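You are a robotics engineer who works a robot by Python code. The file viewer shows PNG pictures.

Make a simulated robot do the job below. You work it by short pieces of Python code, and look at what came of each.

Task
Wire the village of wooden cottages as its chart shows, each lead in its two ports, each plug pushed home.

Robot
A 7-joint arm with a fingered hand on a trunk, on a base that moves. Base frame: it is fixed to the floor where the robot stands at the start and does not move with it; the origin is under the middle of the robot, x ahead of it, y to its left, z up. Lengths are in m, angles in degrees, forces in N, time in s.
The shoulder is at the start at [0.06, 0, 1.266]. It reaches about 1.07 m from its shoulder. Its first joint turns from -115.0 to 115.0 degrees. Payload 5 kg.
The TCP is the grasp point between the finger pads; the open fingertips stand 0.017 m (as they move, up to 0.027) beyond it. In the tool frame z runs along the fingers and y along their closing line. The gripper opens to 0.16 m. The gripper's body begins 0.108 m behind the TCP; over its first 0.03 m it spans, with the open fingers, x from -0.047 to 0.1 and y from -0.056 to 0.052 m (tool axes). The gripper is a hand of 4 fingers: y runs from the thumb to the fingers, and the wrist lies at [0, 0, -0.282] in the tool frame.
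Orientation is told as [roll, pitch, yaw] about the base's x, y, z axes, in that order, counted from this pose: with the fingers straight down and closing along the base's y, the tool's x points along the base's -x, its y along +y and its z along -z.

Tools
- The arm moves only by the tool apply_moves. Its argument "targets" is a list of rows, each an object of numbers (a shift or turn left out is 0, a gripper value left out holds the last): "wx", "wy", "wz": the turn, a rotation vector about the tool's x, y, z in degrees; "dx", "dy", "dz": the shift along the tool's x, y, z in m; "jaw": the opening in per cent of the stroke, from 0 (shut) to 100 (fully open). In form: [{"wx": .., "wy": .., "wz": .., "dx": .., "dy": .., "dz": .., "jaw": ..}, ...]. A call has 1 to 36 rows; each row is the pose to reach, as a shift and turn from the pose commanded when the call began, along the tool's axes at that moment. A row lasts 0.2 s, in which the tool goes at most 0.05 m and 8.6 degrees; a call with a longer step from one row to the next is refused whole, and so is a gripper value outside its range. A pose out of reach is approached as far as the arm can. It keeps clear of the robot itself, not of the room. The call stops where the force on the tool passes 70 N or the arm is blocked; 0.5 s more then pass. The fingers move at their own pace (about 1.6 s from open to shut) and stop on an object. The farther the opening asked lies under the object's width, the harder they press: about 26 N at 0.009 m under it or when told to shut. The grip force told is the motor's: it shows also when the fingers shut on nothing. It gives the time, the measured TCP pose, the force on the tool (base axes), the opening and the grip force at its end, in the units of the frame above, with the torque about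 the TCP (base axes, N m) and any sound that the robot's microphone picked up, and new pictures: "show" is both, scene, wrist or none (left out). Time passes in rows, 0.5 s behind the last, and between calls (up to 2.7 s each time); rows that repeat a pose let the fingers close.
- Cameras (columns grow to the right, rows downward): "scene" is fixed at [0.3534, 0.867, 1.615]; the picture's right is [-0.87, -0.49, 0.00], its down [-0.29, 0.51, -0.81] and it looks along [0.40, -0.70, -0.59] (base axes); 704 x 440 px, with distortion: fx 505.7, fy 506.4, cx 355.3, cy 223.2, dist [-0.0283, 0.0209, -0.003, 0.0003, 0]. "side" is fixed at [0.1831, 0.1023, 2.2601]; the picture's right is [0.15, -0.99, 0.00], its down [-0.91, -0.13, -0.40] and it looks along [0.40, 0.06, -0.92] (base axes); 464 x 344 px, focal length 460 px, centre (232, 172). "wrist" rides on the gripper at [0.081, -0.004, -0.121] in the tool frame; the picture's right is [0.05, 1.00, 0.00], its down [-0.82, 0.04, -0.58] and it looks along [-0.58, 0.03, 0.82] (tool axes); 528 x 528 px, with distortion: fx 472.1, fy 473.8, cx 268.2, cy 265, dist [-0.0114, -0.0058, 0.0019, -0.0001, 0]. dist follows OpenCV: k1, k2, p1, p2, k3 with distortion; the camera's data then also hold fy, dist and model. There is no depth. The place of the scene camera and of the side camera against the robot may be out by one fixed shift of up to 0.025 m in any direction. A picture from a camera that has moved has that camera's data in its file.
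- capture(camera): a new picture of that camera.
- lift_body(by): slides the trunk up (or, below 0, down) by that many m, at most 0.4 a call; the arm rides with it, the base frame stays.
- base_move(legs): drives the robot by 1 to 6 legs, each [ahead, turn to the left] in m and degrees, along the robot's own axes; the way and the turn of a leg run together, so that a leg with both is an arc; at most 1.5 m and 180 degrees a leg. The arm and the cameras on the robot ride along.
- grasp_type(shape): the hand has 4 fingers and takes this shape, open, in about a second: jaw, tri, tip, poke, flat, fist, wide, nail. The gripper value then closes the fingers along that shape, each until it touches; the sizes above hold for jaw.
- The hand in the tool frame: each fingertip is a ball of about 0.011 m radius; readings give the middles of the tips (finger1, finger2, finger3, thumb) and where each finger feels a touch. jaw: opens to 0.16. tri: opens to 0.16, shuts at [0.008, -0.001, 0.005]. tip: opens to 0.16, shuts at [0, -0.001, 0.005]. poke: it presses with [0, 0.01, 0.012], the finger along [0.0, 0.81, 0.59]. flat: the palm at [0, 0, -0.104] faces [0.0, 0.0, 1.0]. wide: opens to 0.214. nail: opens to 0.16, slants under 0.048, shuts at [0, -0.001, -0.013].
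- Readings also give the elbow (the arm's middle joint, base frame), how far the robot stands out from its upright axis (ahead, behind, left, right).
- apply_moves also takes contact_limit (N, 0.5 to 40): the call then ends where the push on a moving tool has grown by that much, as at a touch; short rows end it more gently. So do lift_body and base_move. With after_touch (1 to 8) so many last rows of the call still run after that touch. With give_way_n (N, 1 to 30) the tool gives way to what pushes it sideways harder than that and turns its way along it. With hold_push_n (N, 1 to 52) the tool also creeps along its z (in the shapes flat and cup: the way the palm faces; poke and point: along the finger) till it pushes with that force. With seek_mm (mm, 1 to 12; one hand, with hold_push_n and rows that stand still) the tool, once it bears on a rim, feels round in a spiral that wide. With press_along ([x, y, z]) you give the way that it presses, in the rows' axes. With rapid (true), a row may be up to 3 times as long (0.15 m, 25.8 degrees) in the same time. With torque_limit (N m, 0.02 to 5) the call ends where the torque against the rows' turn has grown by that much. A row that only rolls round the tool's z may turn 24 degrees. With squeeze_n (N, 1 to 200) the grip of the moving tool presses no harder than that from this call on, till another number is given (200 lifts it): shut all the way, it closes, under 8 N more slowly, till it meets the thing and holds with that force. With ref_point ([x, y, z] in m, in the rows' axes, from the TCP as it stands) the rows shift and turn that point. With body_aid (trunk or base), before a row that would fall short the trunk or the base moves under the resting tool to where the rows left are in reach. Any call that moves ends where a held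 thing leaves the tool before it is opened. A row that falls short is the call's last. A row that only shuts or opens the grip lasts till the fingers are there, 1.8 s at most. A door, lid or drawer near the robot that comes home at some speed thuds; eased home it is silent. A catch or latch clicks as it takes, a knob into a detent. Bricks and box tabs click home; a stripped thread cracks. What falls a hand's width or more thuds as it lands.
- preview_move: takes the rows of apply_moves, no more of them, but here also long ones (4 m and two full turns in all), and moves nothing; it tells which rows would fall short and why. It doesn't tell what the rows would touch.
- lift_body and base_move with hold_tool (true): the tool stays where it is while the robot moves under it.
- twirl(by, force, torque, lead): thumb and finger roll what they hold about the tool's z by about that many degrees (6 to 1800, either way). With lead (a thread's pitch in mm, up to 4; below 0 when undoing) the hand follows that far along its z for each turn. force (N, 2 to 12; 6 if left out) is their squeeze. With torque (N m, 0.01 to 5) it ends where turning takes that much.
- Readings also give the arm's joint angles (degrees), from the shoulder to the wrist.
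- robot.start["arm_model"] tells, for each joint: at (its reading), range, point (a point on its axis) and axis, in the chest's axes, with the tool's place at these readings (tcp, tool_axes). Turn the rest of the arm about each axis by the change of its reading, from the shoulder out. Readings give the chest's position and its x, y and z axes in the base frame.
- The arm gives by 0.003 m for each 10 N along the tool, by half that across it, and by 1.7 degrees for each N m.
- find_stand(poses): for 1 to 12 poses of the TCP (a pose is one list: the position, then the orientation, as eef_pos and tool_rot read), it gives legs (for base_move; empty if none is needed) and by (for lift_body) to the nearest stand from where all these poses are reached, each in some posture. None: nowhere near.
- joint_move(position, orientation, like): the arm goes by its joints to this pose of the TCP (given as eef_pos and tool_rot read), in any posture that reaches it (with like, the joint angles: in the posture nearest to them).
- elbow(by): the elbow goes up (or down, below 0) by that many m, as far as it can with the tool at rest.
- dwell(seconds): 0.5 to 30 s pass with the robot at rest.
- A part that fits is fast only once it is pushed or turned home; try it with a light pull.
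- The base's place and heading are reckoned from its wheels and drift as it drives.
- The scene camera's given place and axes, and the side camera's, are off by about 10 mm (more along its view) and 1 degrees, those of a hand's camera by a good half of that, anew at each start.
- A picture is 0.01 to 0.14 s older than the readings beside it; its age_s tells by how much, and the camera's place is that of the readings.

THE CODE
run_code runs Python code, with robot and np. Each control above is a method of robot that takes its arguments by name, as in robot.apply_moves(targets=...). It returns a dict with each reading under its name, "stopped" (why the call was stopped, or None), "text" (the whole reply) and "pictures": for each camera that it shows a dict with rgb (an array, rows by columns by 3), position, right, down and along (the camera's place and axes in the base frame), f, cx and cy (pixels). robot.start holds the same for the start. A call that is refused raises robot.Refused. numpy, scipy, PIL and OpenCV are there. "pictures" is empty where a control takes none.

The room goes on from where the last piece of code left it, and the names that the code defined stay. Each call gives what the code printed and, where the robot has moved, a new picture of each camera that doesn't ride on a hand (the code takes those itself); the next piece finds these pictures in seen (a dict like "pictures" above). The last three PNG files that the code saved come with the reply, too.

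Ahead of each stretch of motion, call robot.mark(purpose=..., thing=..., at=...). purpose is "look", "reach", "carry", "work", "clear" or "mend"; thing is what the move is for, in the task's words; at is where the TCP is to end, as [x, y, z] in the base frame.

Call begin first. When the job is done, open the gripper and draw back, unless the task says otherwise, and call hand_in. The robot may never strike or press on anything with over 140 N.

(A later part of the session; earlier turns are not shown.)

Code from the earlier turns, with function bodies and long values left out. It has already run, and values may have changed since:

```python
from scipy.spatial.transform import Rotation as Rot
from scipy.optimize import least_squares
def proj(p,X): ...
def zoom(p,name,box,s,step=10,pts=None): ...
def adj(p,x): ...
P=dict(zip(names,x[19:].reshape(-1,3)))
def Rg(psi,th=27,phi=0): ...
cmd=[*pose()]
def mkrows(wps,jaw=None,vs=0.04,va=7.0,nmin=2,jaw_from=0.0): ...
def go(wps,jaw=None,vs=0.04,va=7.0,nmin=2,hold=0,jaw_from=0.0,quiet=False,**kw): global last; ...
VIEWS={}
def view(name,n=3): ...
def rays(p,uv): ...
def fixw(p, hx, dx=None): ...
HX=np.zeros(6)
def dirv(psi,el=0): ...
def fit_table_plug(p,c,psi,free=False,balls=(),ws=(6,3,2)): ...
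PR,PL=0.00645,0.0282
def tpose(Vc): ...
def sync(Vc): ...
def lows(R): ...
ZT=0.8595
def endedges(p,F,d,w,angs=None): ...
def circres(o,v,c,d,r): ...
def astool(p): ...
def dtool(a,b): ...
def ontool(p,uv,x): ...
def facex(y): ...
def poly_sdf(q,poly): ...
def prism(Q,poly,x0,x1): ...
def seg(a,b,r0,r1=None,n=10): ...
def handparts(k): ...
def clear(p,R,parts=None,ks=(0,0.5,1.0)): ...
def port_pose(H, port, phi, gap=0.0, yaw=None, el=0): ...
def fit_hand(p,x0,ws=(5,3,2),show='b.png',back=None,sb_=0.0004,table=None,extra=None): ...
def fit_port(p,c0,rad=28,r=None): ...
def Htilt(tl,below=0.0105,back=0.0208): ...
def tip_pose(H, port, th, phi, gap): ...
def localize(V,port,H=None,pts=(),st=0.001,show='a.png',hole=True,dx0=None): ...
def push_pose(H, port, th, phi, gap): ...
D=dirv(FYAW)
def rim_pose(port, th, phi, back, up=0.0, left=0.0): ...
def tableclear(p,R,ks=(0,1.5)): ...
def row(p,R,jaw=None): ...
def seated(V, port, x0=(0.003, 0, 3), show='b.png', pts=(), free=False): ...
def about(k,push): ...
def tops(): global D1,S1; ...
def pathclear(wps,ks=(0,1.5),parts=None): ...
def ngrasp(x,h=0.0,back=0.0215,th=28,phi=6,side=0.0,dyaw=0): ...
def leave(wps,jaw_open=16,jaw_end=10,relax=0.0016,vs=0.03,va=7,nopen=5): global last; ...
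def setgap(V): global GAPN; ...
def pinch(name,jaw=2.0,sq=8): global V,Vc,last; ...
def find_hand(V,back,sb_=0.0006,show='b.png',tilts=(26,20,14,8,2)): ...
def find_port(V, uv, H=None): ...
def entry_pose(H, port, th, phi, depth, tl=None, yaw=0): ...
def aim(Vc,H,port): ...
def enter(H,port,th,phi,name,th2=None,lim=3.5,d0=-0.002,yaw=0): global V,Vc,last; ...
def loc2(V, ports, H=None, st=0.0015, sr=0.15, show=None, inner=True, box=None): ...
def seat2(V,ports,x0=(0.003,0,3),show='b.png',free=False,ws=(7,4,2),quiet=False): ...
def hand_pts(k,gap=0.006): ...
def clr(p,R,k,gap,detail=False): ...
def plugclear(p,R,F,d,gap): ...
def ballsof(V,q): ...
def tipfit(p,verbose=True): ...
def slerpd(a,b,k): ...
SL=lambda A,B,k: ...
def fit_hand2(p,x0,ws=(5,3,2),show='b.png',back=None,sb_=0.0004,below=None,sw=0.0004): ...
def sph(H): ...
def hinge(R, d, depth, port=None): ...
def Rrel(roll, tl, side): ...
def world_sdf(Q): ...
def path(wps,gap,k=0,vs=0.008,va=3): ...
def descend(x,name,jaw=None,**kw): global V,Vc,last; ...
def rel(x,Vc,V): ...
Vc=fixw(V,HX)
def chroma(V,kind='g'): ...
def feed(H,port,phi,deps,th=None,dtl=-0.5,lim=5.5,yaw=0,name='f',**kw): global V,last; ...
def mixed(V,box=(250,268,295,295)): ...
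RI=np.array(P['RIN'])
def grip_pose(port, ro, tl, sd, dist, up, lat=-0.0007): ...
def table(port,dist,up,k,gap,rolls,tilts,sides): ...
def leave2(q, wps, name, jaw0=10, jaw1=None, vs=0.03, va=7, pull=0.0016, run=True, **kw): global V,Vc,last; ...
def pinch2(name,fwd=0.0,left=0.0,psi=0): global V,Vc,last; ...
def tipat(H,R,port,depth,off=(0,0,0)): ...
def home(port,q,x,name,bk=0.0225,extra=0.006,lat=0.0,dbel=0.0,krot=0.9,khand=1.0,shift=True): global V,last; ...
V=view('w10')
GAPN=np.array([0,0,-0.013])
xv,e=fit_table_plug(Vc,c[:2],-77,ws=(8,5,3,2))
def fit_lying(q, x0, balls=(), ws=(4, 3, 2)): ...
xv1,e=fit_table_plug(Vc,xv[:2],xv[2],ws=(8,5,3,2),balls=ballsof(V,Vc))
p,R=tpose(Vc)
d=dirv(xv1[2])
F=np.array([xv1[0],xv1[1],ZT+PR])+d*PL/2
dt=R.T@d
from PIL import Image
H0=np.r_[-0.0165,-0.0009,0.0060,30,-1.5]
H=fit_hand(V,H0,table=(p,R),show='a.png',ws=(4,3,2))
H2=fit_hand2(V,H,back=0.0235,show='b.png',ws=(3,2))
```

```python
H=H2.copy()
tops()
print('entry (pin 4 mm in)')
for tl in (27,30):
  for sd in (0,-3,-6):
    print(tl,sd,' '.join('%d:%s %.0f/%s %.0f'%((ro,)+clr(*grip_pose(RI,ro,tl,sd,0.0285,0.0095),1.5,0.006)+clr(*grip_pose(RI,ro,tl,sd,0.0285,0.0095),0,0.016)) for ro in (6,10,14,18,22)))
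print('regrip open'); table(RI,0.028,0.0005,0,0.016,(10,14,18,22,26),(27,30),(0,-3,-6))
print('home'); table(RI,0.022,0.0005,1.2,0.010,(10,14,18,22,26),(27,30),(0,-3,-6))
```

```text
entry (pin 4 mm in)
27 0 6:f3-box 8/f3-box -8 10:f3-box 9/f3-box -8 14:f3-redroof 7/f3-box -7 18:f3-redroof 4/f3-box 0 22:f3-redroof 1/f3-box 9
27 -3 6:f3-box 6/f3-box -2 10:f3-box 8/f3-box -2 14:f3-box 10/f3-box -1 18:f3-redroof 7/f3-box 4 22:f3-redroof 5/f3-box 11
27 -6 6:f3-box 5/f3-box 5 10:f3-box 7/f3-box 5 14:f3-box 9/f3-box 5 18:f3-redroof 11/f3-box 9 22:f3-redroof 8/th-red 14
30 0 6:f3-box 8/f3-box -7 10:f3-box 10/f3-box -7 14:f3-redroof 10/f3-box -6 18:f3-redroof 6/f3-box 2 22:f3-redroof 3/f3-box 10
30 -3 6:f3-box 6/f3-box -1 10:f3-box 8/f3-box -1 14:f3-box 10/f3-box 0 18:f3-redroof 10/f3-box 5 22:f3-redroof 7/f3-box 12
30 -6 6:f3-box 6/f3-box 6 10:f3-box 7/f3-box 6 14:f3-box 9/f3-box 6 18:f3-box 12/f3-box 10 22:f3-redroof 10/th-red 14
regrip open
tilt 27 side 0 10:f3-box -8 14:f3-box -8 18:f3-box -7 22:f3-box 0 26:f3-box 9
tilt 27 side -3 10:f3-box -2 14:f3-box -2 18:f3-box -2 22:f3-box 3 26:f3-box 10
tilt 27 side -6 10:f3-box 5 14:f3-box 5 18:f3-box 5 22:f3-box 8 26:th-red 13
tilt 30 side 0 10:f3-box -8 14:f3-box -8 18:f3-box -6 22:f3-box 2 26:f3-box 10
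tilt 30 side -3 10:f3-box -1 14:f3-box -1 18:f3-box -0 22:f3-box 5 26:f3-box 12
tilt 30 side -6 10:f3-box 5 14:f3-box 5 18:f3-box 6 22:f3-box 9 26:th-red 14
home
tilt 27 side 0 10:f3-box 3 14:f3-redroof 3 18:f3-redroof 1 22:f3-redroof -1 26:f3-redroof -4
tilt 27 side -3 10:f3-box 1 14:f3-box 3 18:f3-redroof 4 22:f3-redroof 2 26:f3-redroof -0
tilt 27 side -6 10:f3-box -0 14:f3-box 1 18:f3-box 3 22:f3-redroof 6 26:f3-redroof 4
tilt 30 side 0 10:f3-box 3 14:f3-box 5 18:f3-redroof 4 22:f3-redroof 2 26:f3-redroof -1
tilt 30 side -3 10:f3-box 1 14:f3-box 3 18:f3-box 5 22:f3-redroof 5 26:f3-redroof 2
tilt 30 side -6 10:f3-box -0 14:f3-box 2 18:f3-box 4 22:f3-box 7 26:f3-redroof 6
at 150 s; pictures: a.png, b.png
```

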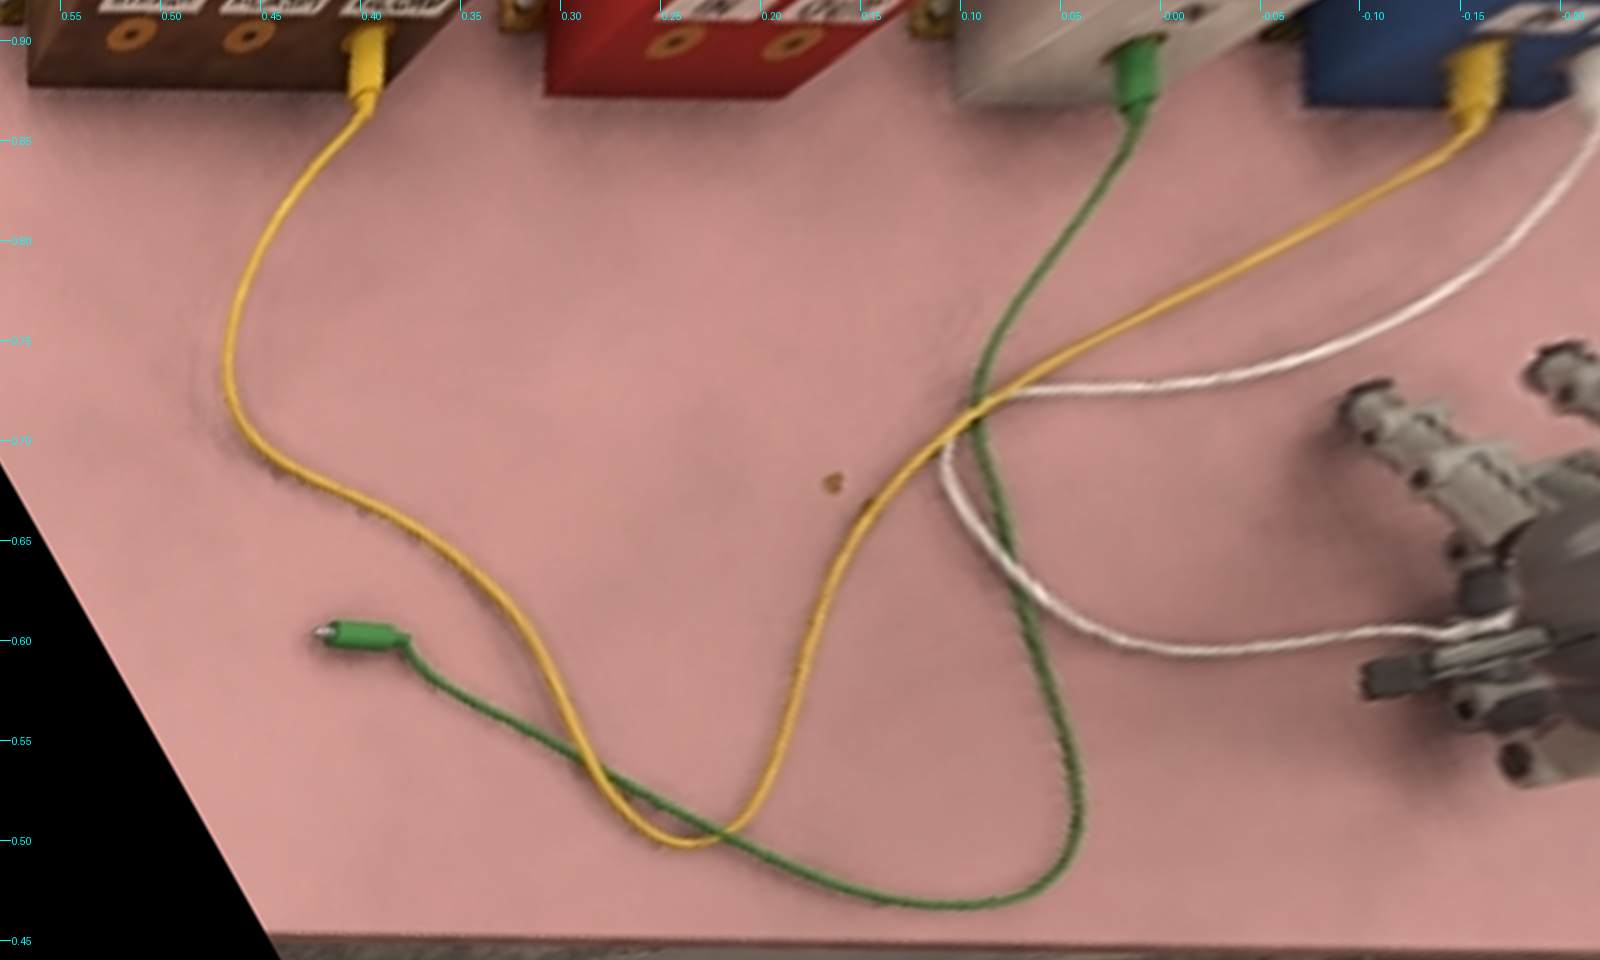

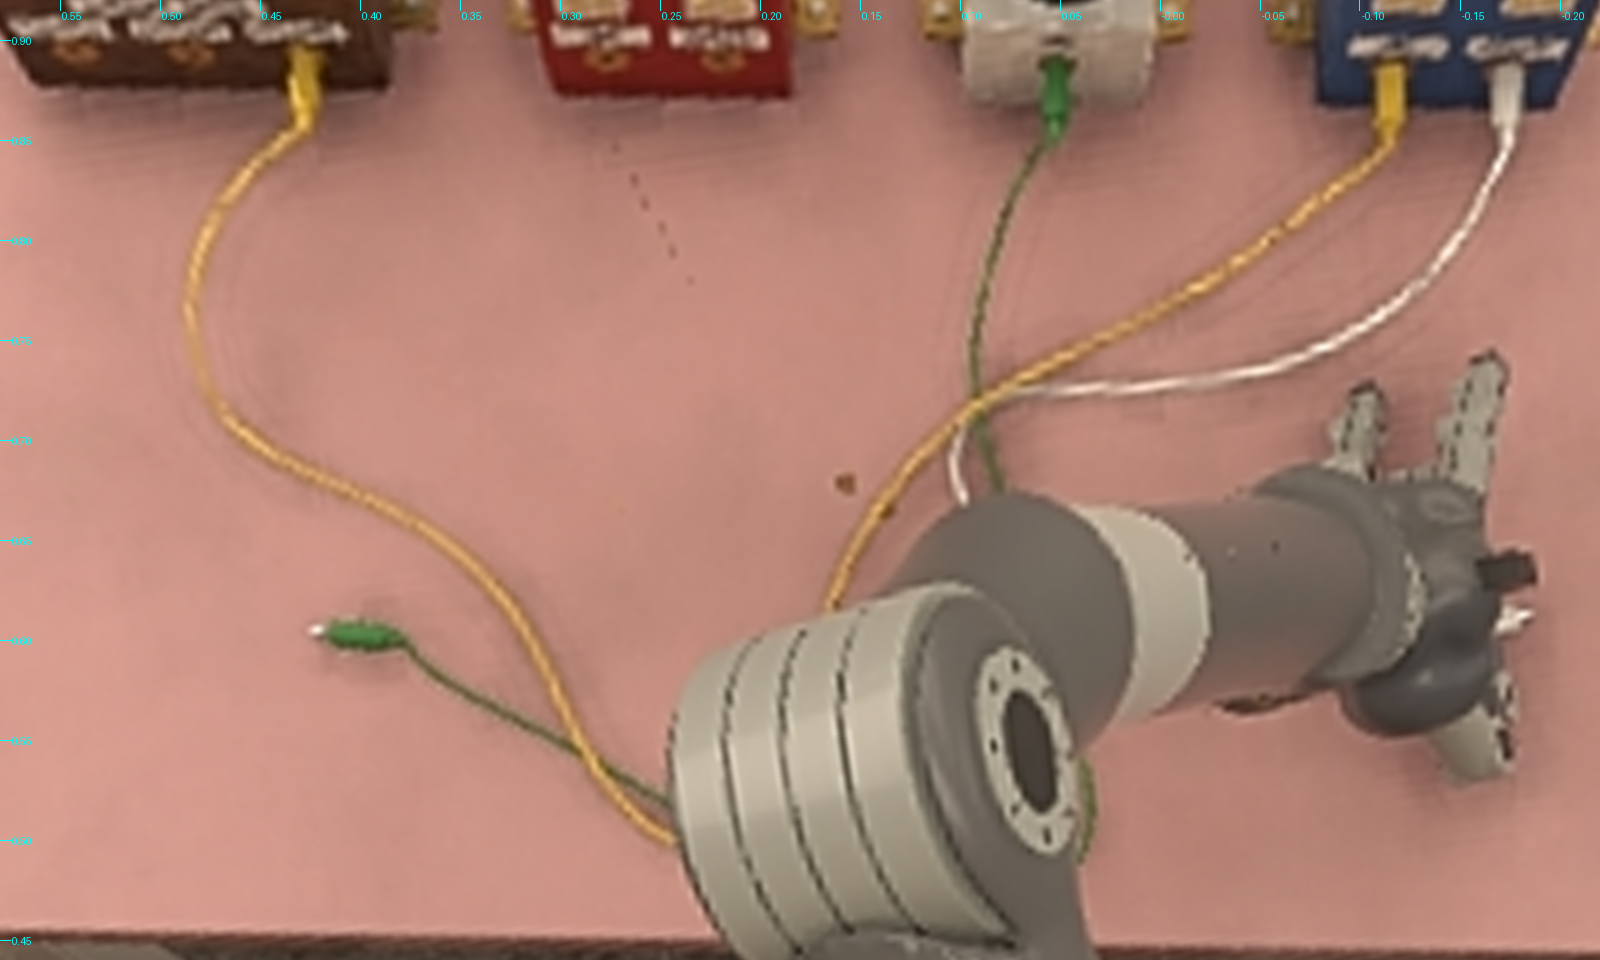

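```python
He=Htilt(28,below=0.0092,back=0.0237); He[4]=0.5
Re=Rrel(19,28.5,-2)
pe,_=tipat(He,Re,RI,-0.010)
wps=[(cmd[0]+[0,0,0.014],cmd[1]),(np.array([0.590,-0.130,0.908]),Rg(-70,30,7)),(np.array([0.560,0.0,0.935]),Rg(-45,30,10)),(np.array([0.615,0.155,0.938]),Rg(-18,30,14)),(np.array([0.73,0.252,0.918]),Rg(0,29,18)),(pe-D*0.03+[0,0,0.001],Re),(pe,Re)]
rr=mkrows(wps,vs=0.032,va=6); print(len(rr)); print(robot.preview_move(targets=rr[:36])['text'])
cl=path(wps,0.006,k=1.5); print(cl[:5],min(cl[5:],key=lambda t:t[1]),cl[-3:])
cl=path(wps,0.006,k=0); print(cl[:5],min(cl[5:],key=lambda t:t[1]),cl[-3:]); print(pe)
```

```text
22
every row is in reach
fingertips at the last pose, as now bent (base frame): [[0.807, 0.382, 0.924], [0.833, 0.279, 0.907], [0.861, 0.37, 0.947], [0.833, 0.251, 0.9]]
[('f1-table', -12.8), ('f1-table', -6.0), ('f1-table', 0.4), ('f1-table', 6.3), ('f1-table', 12.0)] ('f3-box', 16.6) [('f3-box', 21.8), ('f3-box', 18.0), ('f3-box', 16.6)]
[('th-table', 3.8), ('th-table', 10.6), ('th-table', 17.0), ('th-table', 23.0), ('th-table', 28.7)] ('f3-box', 14.8) [('f3-box', 23.5), ('f3-box', 17.4), ('f3-box', 14.8)]
[0.8385 0.2711 0.8974]
at 150 s; pictures: scene, side
```

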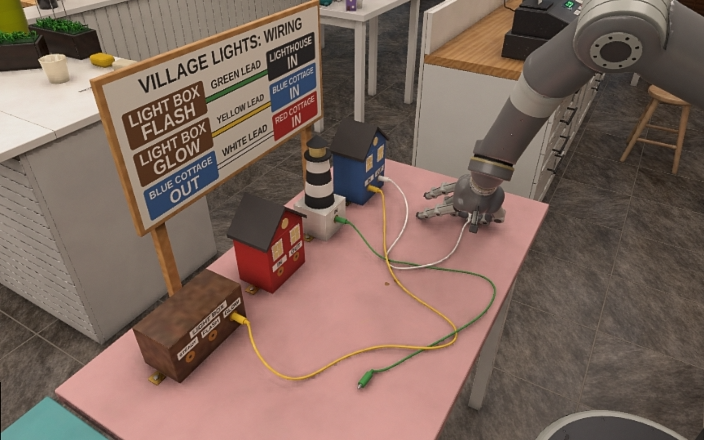

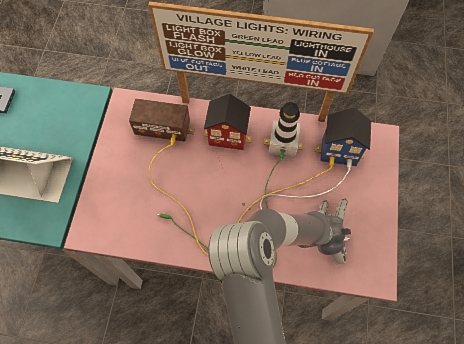

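```python
robot.mark(purpose="carry",thing="white lead's second plug, to red cottage IN",at=[float(v) for v in pe.round(3)])
go(wps,vs=0.026,va=6)
V=view('v3'); Image.fromarray(V['rgb']).save('c.png')
H=fit_hand2(V,He,back=0.0237,show='a.png')
Vc=fixw(V,HX); print(proj(Vc,np.array([RI,P['ROUT']])))
```

```text
27 rows time_s: 156.1
eef_pos: [0.8398, 0.2705, 0.8934]
tool_rot: [21.3, -26.9, -8.7]
wrist_force: [-0.4, -0.8, -0.2]
wrist_torque: [0.02, -0.01, -0.01]
opening: 0.0027
finger_force: 9.1
shape: nail
fingertips: [[0.0295, 0.0941, 0.0044], [-0.0003, 0.0125, -0.0111], [-0.0301, 0.0944, 0.0057], [-0.0001, -0.0158, -0.0133]]
touch: [-, [-0.002, 0.0056, -0.0016], -, [-0.0002, -0.0066, -0.0024]]
joint angles: [2.8, 71.9, 33.6, 69.6, -61.2, 20.2, -40.8]
elbow: [0.4403, 0.0032, 1.3537]
joints allow a turn about the tool's z of: [310.0, -130.0]
trunk travel left (down, up): [-0.873, 0.117]
robot x, y, heading: [0.0, -0.0023, -0.2]
stands out: [0.881, 0.302, 0.38, 0.345]
chest position: [0.0002, 0.0005, 1.2642]
chest axes: [[1.0, -0.0001, -0.0002], [0.0001, 1.0, -0.0001], [0.0002, 0.0001, 1.0]]
err mm [ 1.3058 -0.5842 -4.0282]
held [-0.0174 -0.0008  0.0062 24.1524 -0.2136] dr 0.01 n 20 0 rms 0.16 back 23.7 below 10.2
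[[271.1091 304.587 ]
 [110.9257 345.7827]]
at 156 s; pictures: scene, side, c.png, a.png
```

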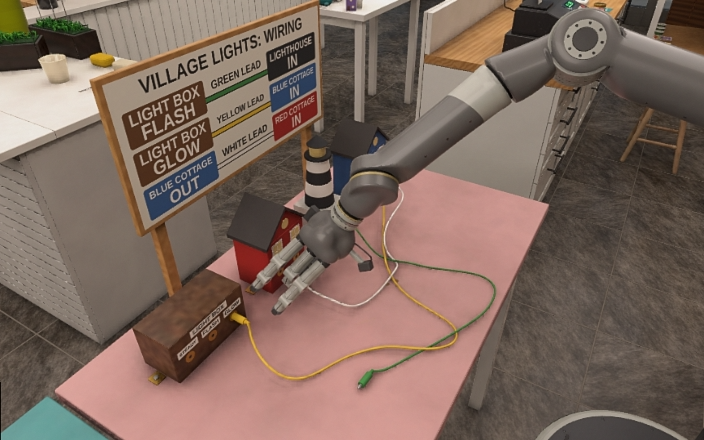

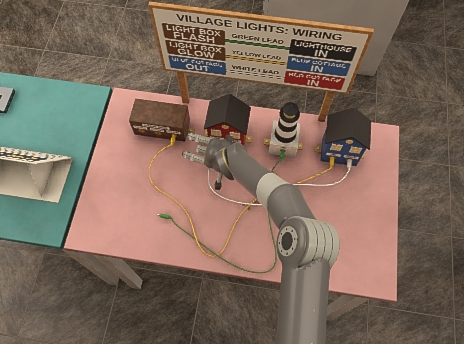

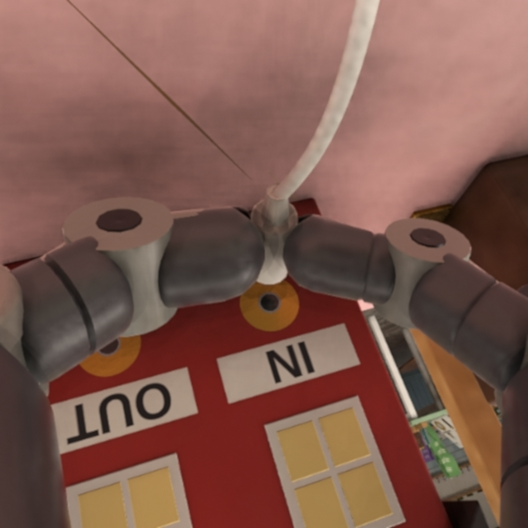

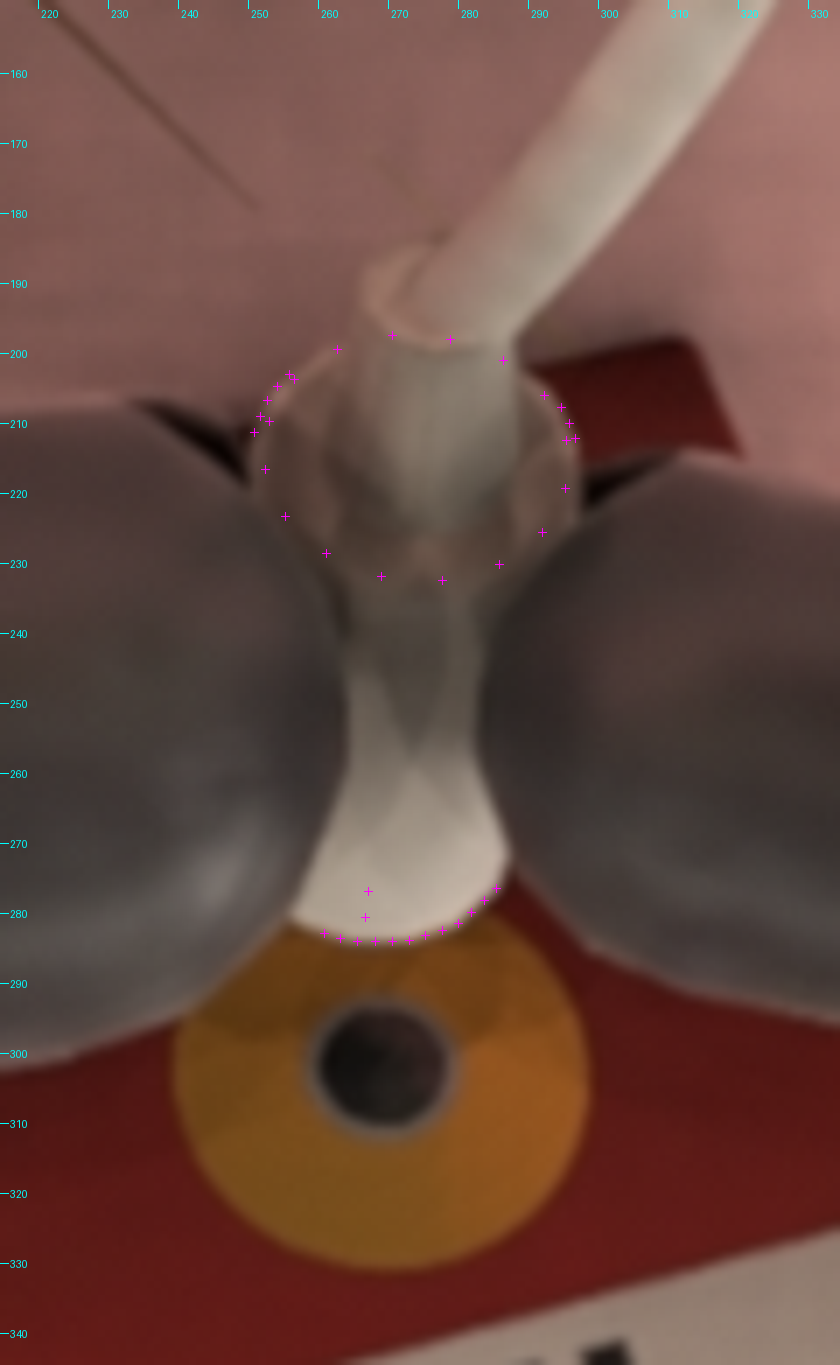

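```python
q=loc2(V,[RI,P['ROUT']],H,st=0.003,show='b.png')
q1=loc2(V,[RI],H,st=0.003)
aim(q,H,RI); aim(q1,H,RI)
for bk in (0.023,0.0237,0.0245):
    Hh=fit_hand2(V,H,back=bk,show=None); aim(q,Hh,RI)
for tl in (24,25):
  for sd in (-1,-3,-5):
    print(tl,sd,' '.join('%d:%s %.0f/%s %.0f'%((ro,)+clr(*tipat(H,Rrel(ro,tl,sd),RI,0.004),1.5,0.006)+clr(*tipat(H,Rrel(ro,tl,sd),RI,0.004),0,0.016)) for ro in (14,16,18,20,22)))
```

```text
view shift mm [1.25 0.68 0.56] [ 0.19 -0.01 -0.04] n [48, 33] rms 0.11
view shift mm [1.38 0.71 0.53] [-0. -0. -0.] n [48] rms 0.1
pin tip - port (in, left, up) mm [-8.87 -0.23 -4.51] yaw off 0.5 elev 4.3
pin tip - port (in, left, up) mm [-8.74 -0.22 -4.54] yaw off 0.5 elev 4.2
held [-0.0169 -0.0009  0.0055 24.7136 -0.1864] dr -0.01 n 20 0 rms 0.16 back 23.0 below 9.6
pin tip - port (in, left, up) mm [-9.67 -0.36 -4.28] yaw off 0.7 elev 3.7
held [-0.0175 -0.0009  0.0062 24.0563 -0.3016] dr 0.01 n 21 0 rms 0.15 back 23.7 below 10.3
pin tip - port (in, left, up) mm [-8.85 -0.28 -4.5 ] yaw off 0.4 elev 4.3
held [-0.0181 -0.0009  0.007  23.4119 -0.3201] dr 0.03 n 21 0 rms 0.16 back 24.5 below 11.0
pin tip - port (in, left, up) mm [-7.93 -0.12 -4.78] yaw off 0.1 elev 4.9
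24 -1 14:f3-redroof 5/f3-box -6 16:f3-redroof 4/f3-box -3 18:f3-redroof 3/f3-box 0 20:f3-redroof 1/f3-box 5 22:f3-redroof 0/f3-box 9
24 -3 14:f3-redroof 7/f3-box -2 16:f3-redroof 6/f3-box -0 18:f3-redroof 5/f3-box 3 20:f3-redroof 3/f3-box 6 22:f3-redroof 2/f3-box 10
24 -5 14:f3-redroof 9/f3-box 2 16:f3-redroof 8/f3-box 4 18:f3-redroof 6/f3-box 6 20:f3-redroof 5/f3-box 9 22:f3-redroof 4/f3-box 12
25 -1 14:f3-redroof 6/f3-box -6 16:f3-redroof 5/f3-box -3 18:f3-redroof 4/f3-box 1 20:f3-redroof 2/f3-box 5 22:f3-redroof 1/f3-box 9
25 -3 14:f3-redroof 8/f3-box -2 16:f3-redroof 7/f3-box 0 18:f3-redroof 6/f3-box 3 20:f3-redroof 4/f3-box 7 22:f3-redroof 3/f3-box 10
25 -5 14:f3-redroof 10/f3-box 3 16:f3-redroof 9/f3-box 4 18:f3-redroof 8/f3-box 6 20:f3-redroof 6/f3-box 9 22:f3-redroof 5/f3-box 13
at 156 s; pictures: b.png
```

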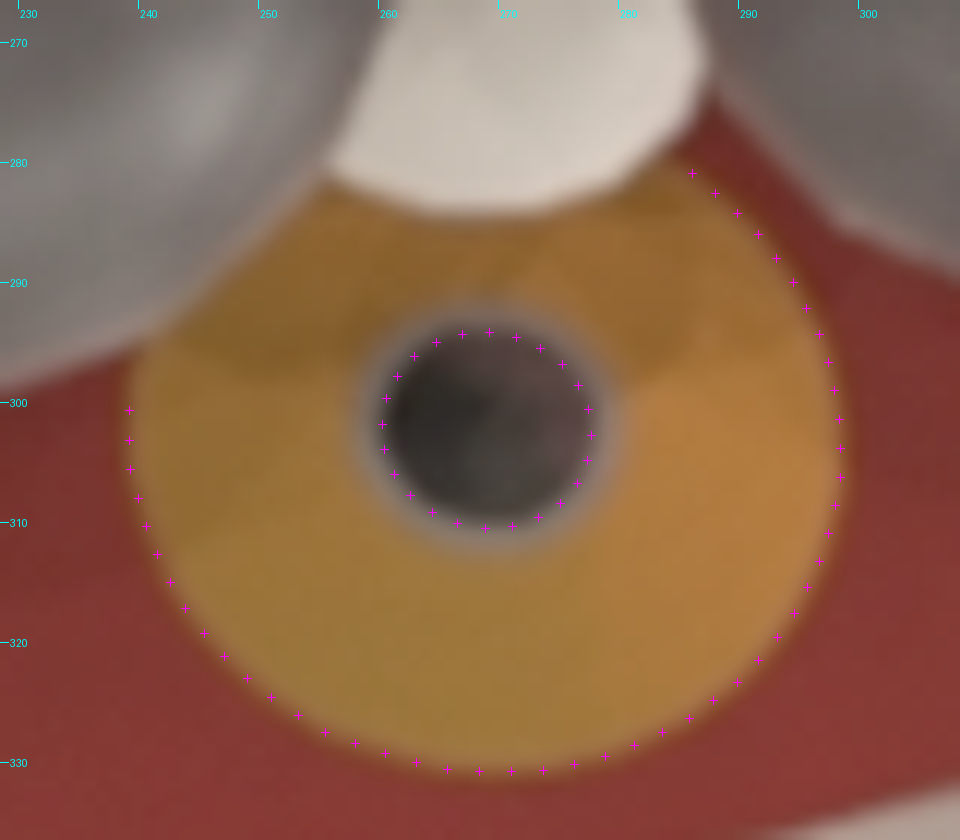

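```python
sync(q); Re=Rrel(17,23.7,-2.8)
pe,_=tipat(H,Re,RI,-0.0022)
robot.mark(purpose="carry",thing="white lead's second plug, to red cottage IN",at=[float(v) for v in pe.round(3)])
go([(pe,Re)],vs=0.004,va=2.5,nmin=3)
V=view('v4'); H=fit_hand2(V,H,back=0.0237,show='a.png'); q=loc2(V,[RI,P['ROUT']],H,st=0.003,show='b.png'); aim(q,H,RI)
```

```text
3 rows time_s: 157.2
eef_pos: [0.8441, 0.2695, 0.8996]
tool_rot: [18.9, -23.4, -5.6]
wrist_force: [-0.5, -0.7, -0.1]
wrist_torque: [-0.02, 0.03, 0.03]
opening: 0.0025
finger_force: 8.3
shape: nail
fingertips: [[0.0299, 0.0944, 0.0047], [-0.0003, 0.0125, -0.0111], [-0.0301, 0.0944, 0.0057], [-0.0001, -0.0158, -0.0133]]
touch: [-, [-0.0005, 0.0055, -0.0034], -, [0.0002, -0.0071, -0.0024]]
joint angles: [4.0, 74.9, 39.7, 62.8, -59.2, 32.1, -54.9]
elbow: [0.4425, -0.0019, 1.3374]
joints allow a turn about the tool's z of: [300.0, -120.0]
trunk travel left (down, up): [-0.873, 0.117]
robot x, y, heading: [0.0, -0.0023, -0.2]
stands out: [0.887, 0.302, 0.379, 0.345]
chest position: [0.0002, 0.0003, 1.2641]
chest axes: [[1.0, 0.0, -0.0002], [0.0, 1.0, 0.0], [0.0002, 0.0, 1.0]]
err mm [-1.3919 -0.7774  1.2922]
held [-0.0175 -0.001   0.0061 23.8482 -0.7975] dr 0.03 n 22 0 rms 0.2 back 23.7 below 10.2
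view shift mm [-0.89  0.81 -0.86] [-0. -0.  0.] n [26, 0] rms 0.11
pin tip - port (in, left, up) mm [-2.44  0.38  1.52] yaw off 1.9 elev 0.5
at 157 s; pictures: scene, side, a.png, b.png
```

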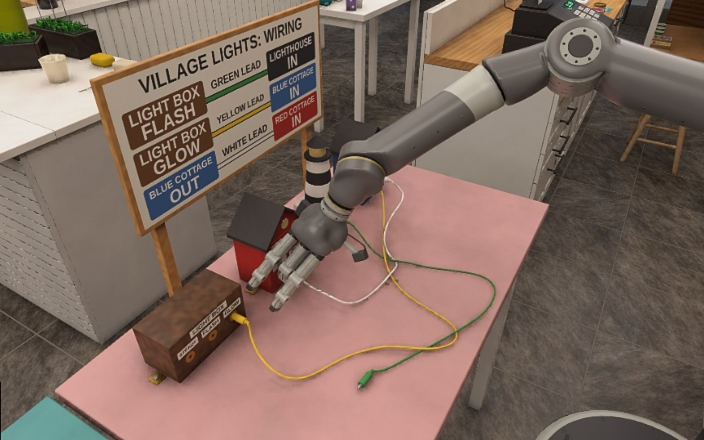

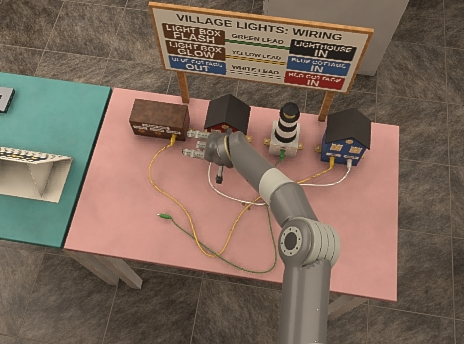

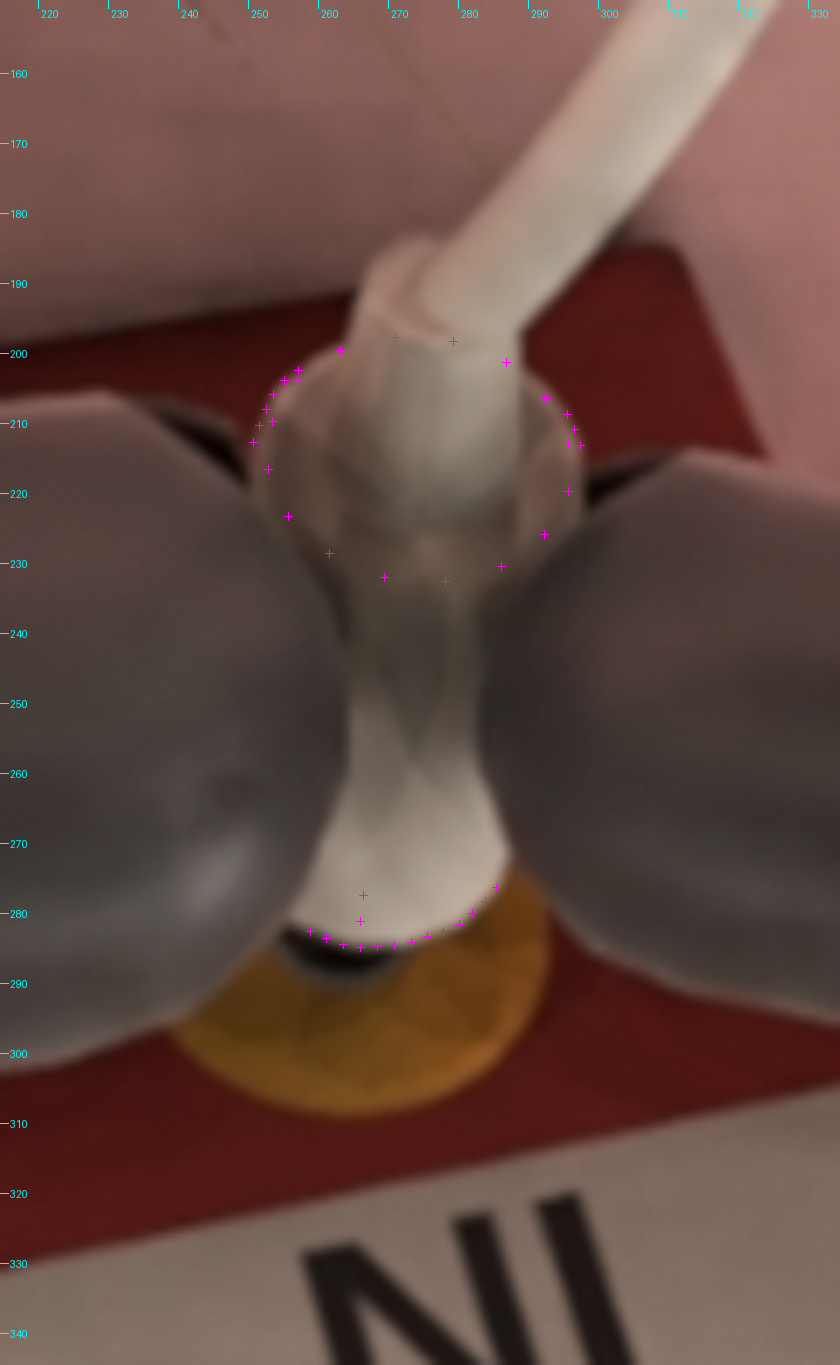

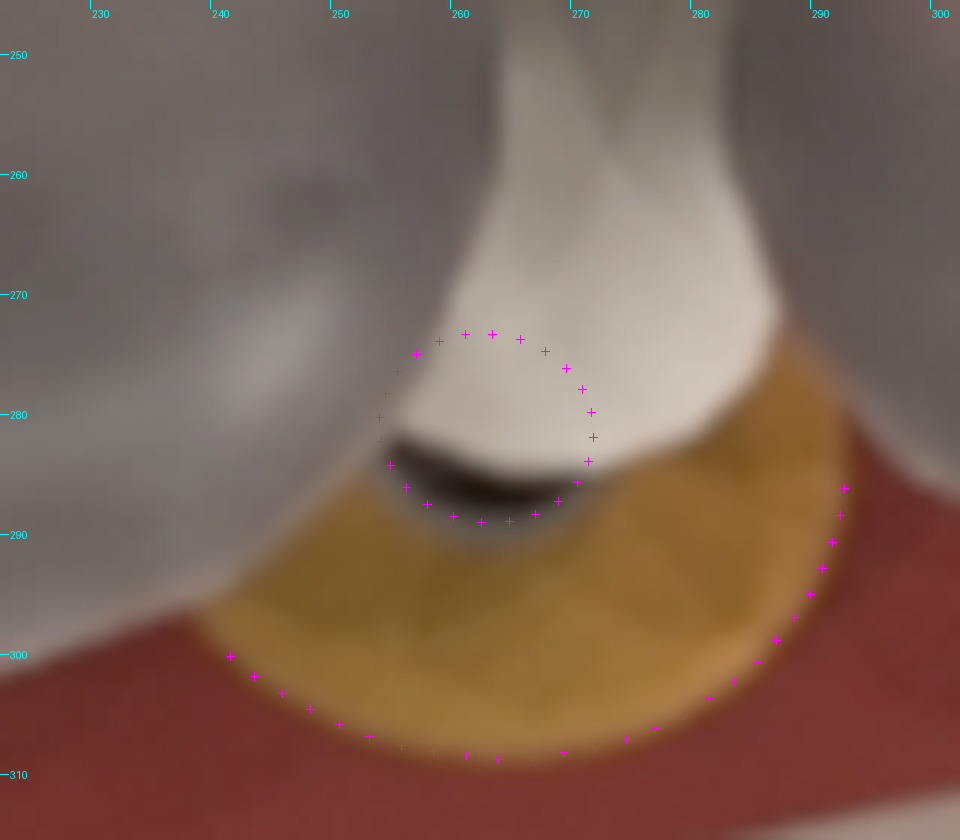

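```python
import cv2
from scipy.ndimage import map_coordinates, gaussian_filter
def wallmatch(Va,qa,Vb,qb,port,mask,off=0.0005,st=0.004,sr=0.6):
    # pose of picture b from the wall's texture as picture a has it
    ga=gaussian_filter(Va['rgb'].astype(float).mean(2),1.0); gb=gaussian_filter(Vb['rgb'].astype(float).mean(2),1.0)
    gm=np.hypot(*np.gradient(ga)); vv,uu=np.nonzero(mask&(gm>3)); uv=np.c_[uu,vv].astype(float)[::2]
    o,v=rays(qa,uv); t=((port+D*off-o)@D)/(v@D); X=o+v*t[:,None]; Ia=map_coordinates(ga,uv[:,::-1].T,order=1)
    mk=lambda x:np.r_[x[:3]+Rot.from_rotvec(x[3:6]).apply(qb['position']-port)-(qb['position']-port),x[3:6]]
    x=np.r_[np.zeros(6),1,0]
    for sg in (3,1.5,0):
        A=map_coordinates(gaussian_filter(ga,sg),uv[:,::-1].T,order=1); B=gaussian_filter(gb,sg)
        def f(x):
            u=proj(adj(qb,mk(x)),X); return np.r_[(map_coordinates(B,u[:,::-1].T,order=1,mode='nearest')*x[6]+x[7]-A)/12,x[:3]/st,x[3:6]/np.radians(sr)]
        s=least_squares(f,x,loss='soft_l1',x_scale=[1e-3]*3+[3e-3]*3+[0.1,5],diff_step=None); x=s.x
    print('wall match shift mm',(x[:3]*1000).round(2),np.degrees(x[3:6]).round(2),'n',len(X),'rms',np.sqrt(np.mean(s.fun[:-6]**2)).round(2))
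    return adj(qb,mk(x))
q3=loc2(VIEWS['v3'],[RI,P['ROUT']],H,st=0.003)
m=np.zeros((528,528),np.uint8); cv2.fillPoly(m,[np.array([(75,400),(200,360),(215,352),(352,318),(400,480),(400,520),(85,520)])],1)
q4=wallmatch(VIEWS['v3'],q3,V,q,RI,m>0); aim(q4,H,RI)
Image.fromarray(V['rgb']).save('c.png')
```

```text
view shift mm [1.25 0.68 0.56] [ 0.19 -0.01 -0.04] n [48, 33] rms 0.11
wall match shift mm [-0.11  0.03  0.09] [ 0.13  0.48 -0.18] n 6285 rms 0.5
pin tip - port (in, left, up) mm [-2.54  0.41  1.63] yaw off 1.7 elev 0.0
at 157 s; pictures: c.png
```

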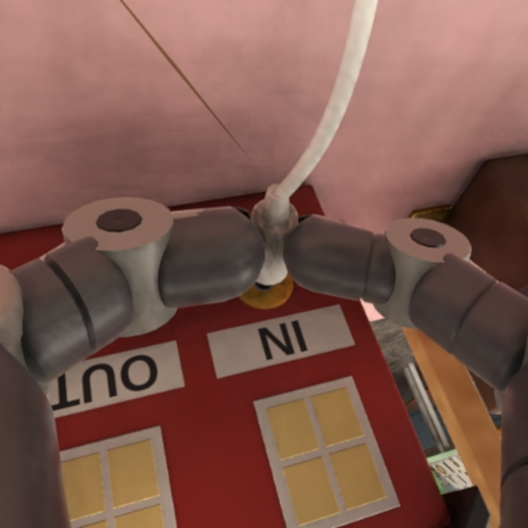

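```python
sync(q4); Re=cmd[1].copy()
ps=[tipat(H,Re,RI,-0.0015,(0,0,0.0002)),tipat(H,Re,RI,0.0005),tipat(H,Re,RI,0.0025,(0,0,0.0002)),tipat(H,Re,RI,0.0038,(0,0,0.0005))]
robot.mark(purpose="work",thing="white lead's second plug into red cottage IN",at=[float(v) for v in ps[-1][0].round(3)])
rows=[row(*a) for a in ps]; rows+=[rows[-1]]
last=robot.apply_moves(targets=rows,contact_limit=8); print(last['text']); cmd[:]=ps[-1]
V=view('v5'); H5=fit_hand2(V,H,back=0.0237,show='a.png'); q=loc2(V,[RI,P['ROUT']],H5,st=0.003,show='b.png'); q=wallmatch(VIEWS['v3'],q3,V,q,RI,m>0); aim(q,H5,RI); print((cmd[0]-tpose(q)[0])*1000)
```

```text
time_s: 158.7
eef_pos: [0.8503, 0.2696, 0.8989]
tool_rot: [18.3, -23.5, -5.7]
wrist_force: [-3.6, -1.0, -0.6]
wrist_torque: [0.02, 0.0, -0.05]
opening: 0.0029
finger_force: 19.0
shape: nail
fingertips: [[0.0299, 0.0944, 0.0047], [-0.0003, 0.0125, -0.0111], [-0.0304, 0.0956, 0.0042], [-0.0001, -0.0158, -0.0133]]
touch: [-, [-0.0013, 0.0055, -0.0015], -, [-0.0007, -0.0067, -0.0017]]
joint angles: [3.5, 75.7, 39.7, 60.8, -59.2, 33.2, -56.2]
elbow: [0.4425, 0.0008, 1.3275]
joints allow a turn about the tool's z of: [300.0, -120.0]
trunk travel left (down, up): [-0.873, 0.117]
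robot x, y, heading: [0.0, -0.0023, -0.2]
stands out: [0.892, 0.302, 0.379, 0.345]
chest position: [-0.0002, 0.0005, 1.2641]
chest axes: [[1.0, 0.0, 0.0001], [0.0, 1.0, -0.0001], [-0.0001, 0.0001, 1.0]]
held [-0.0171 -0.001   0.0064 25.1565 -0.9684] dr 0.09 n 21 4 rms 0.45 back 23.6 below 10.1
view shift mm [-0.02  1.21 -0.19] [0. 0. 0.] n [22, 0] rms 0.13
wall match shift mm [0.2  0.03 0.02] [ 0.06  0.18 -0.05] n 6285 rms 0.67
pin tip - port (in, left, up) mm [ 2.58  0.16 -0.18] yaw off 1.9 elev -1.0
[0.9205 0.0561 0.1412]
at 159 s; pictures: scene, side, a.png, b.png
```

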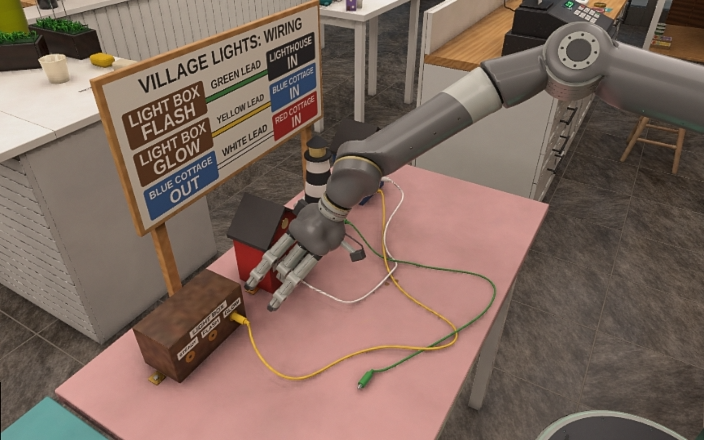

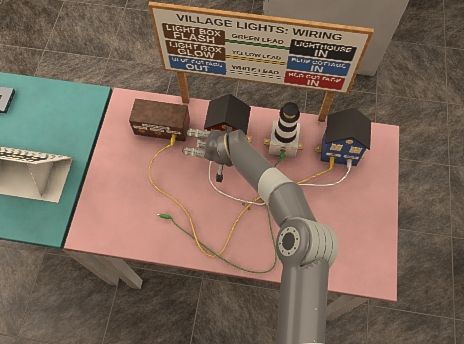

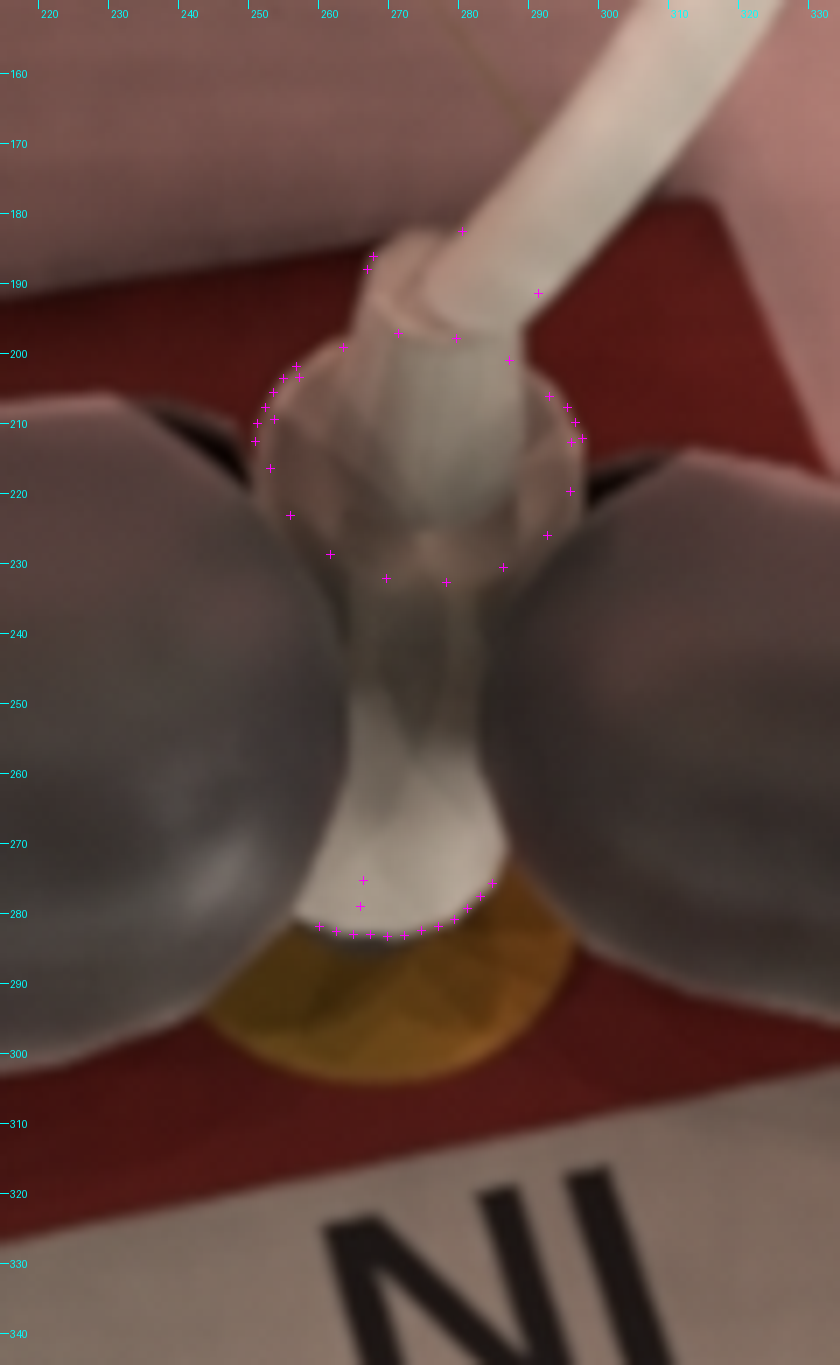

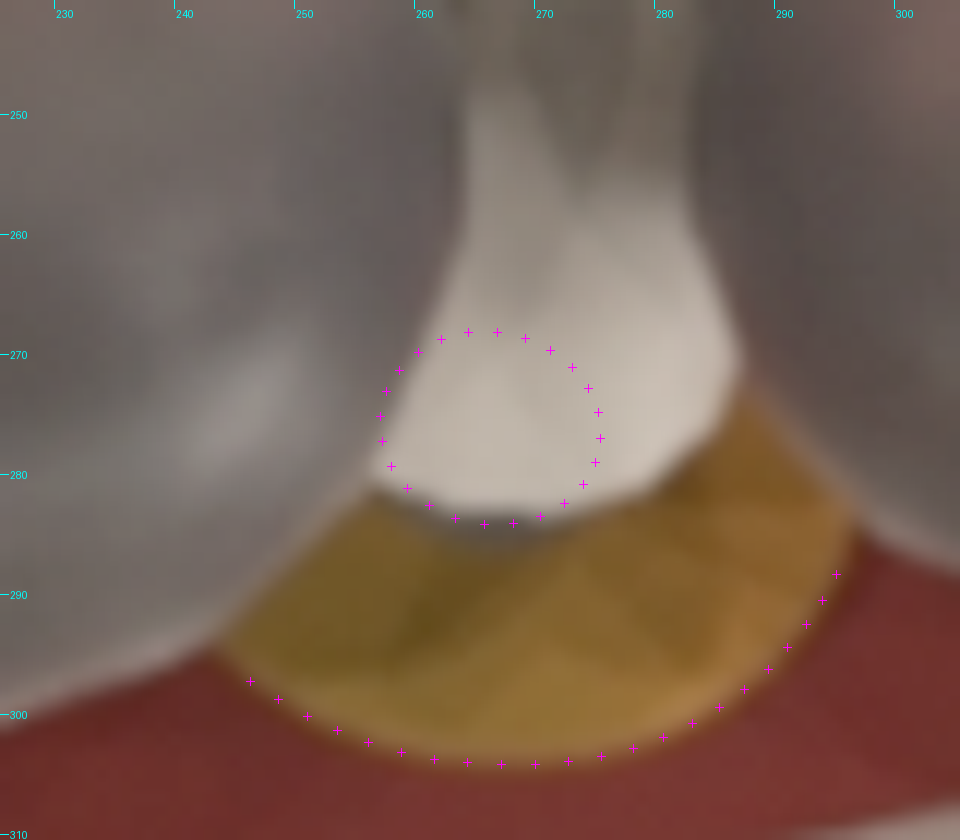

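```python
c0=cmd[0].copy(); ps=[(c0+D*s_+[0,0,u_],Re) for s_,u_ in((0.0014,0.0002),(0.0028,0.0004),(0.004,0.0005))]
rows=[row(*a) for a in ps]; rows+=[rows[-1]]
last=robot.apply_moves(targets=rows,contact_limit=10); print(last['text']); cmd[:]=ps[-1]
V=view('v6'); q,x,H6=seat2(V,[RI,P['ROUT']],(0.004,1.9,-1),show='a.png'); q6=wallmatch(VIEWS['v3'],q3,V,q,RI,m>0); aim(q6,H6,RI); print((cmd[0]-tpose(q6)[0])*1000)
```

```text
time_s: 159.7
eef_pos: [0.8529, 0.2704, 0.8995]
tool_rot: [18.3, -23.4, -5.6]
wrist_force: [-7.9, -1.5, -1.5]
wrist_torque: [0.01, 0.01, -0.03]
opening: 0.0023
finger_force: 19.7
shape: nail
fingertips: [[0.0299, 0.0944, 0.0047], [-0.0003, 0.0125, -0.0111], [-0.0305, 0.0948, 0.0048], [0.0, -0.0158, -0.0139]]
touch: [-, [-0.0011, 0.0052, -0.0017], -, [-0.001, -0.0072, -0.0016]]
joint angles: [3.3, 76.1, 40.0, 59.9, -58.9, 33.9, -57.0]
elbow: [0.4442, 0.0024, 1.3291]
joints allow a turn about the tool's z of: [300.0, -120.0]
trunk travel left (down, up): [-0.873, 0.117]
robot x, y, heading: [-0.0001, -0.0023, -0.2]
stands out: [0.894, 0.302, 0.379, 0.345]
chest position: [-0.0004, 0.0002, 1.2641]
chest axes: [[1.0, 0.0001, 0.0005], [-0.0001, 1.0, 0.0], [-0.0005, 0.0, 1.0]]
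view shift mm [-0.56  1.75 -0.88] [ 0. -0. -0.] n [19, 0] rms 0.16
pin in mm 4.28 yaw 1.5 elev -1.2 off [0. 0.] n 18 8 rms 0.42 pads at [-28.2  -3.6  10.5] gap 5.0 | in hand tilt 25.4 side -1.5 back 23.8 below 10.2
wall match shift mm [ 0.46  0.11 -0.11] [ 0.06  0.19 -0.1 ] n 6285 rms 0.82
pin tip - port (in, left, up) mm [ 4.74  0.1  -0.12] yaw off 1.4 elev -1.4
[ 2.8731 -0.0308  0.2869]
at 160 s; pictures: scene, side, a.png
```

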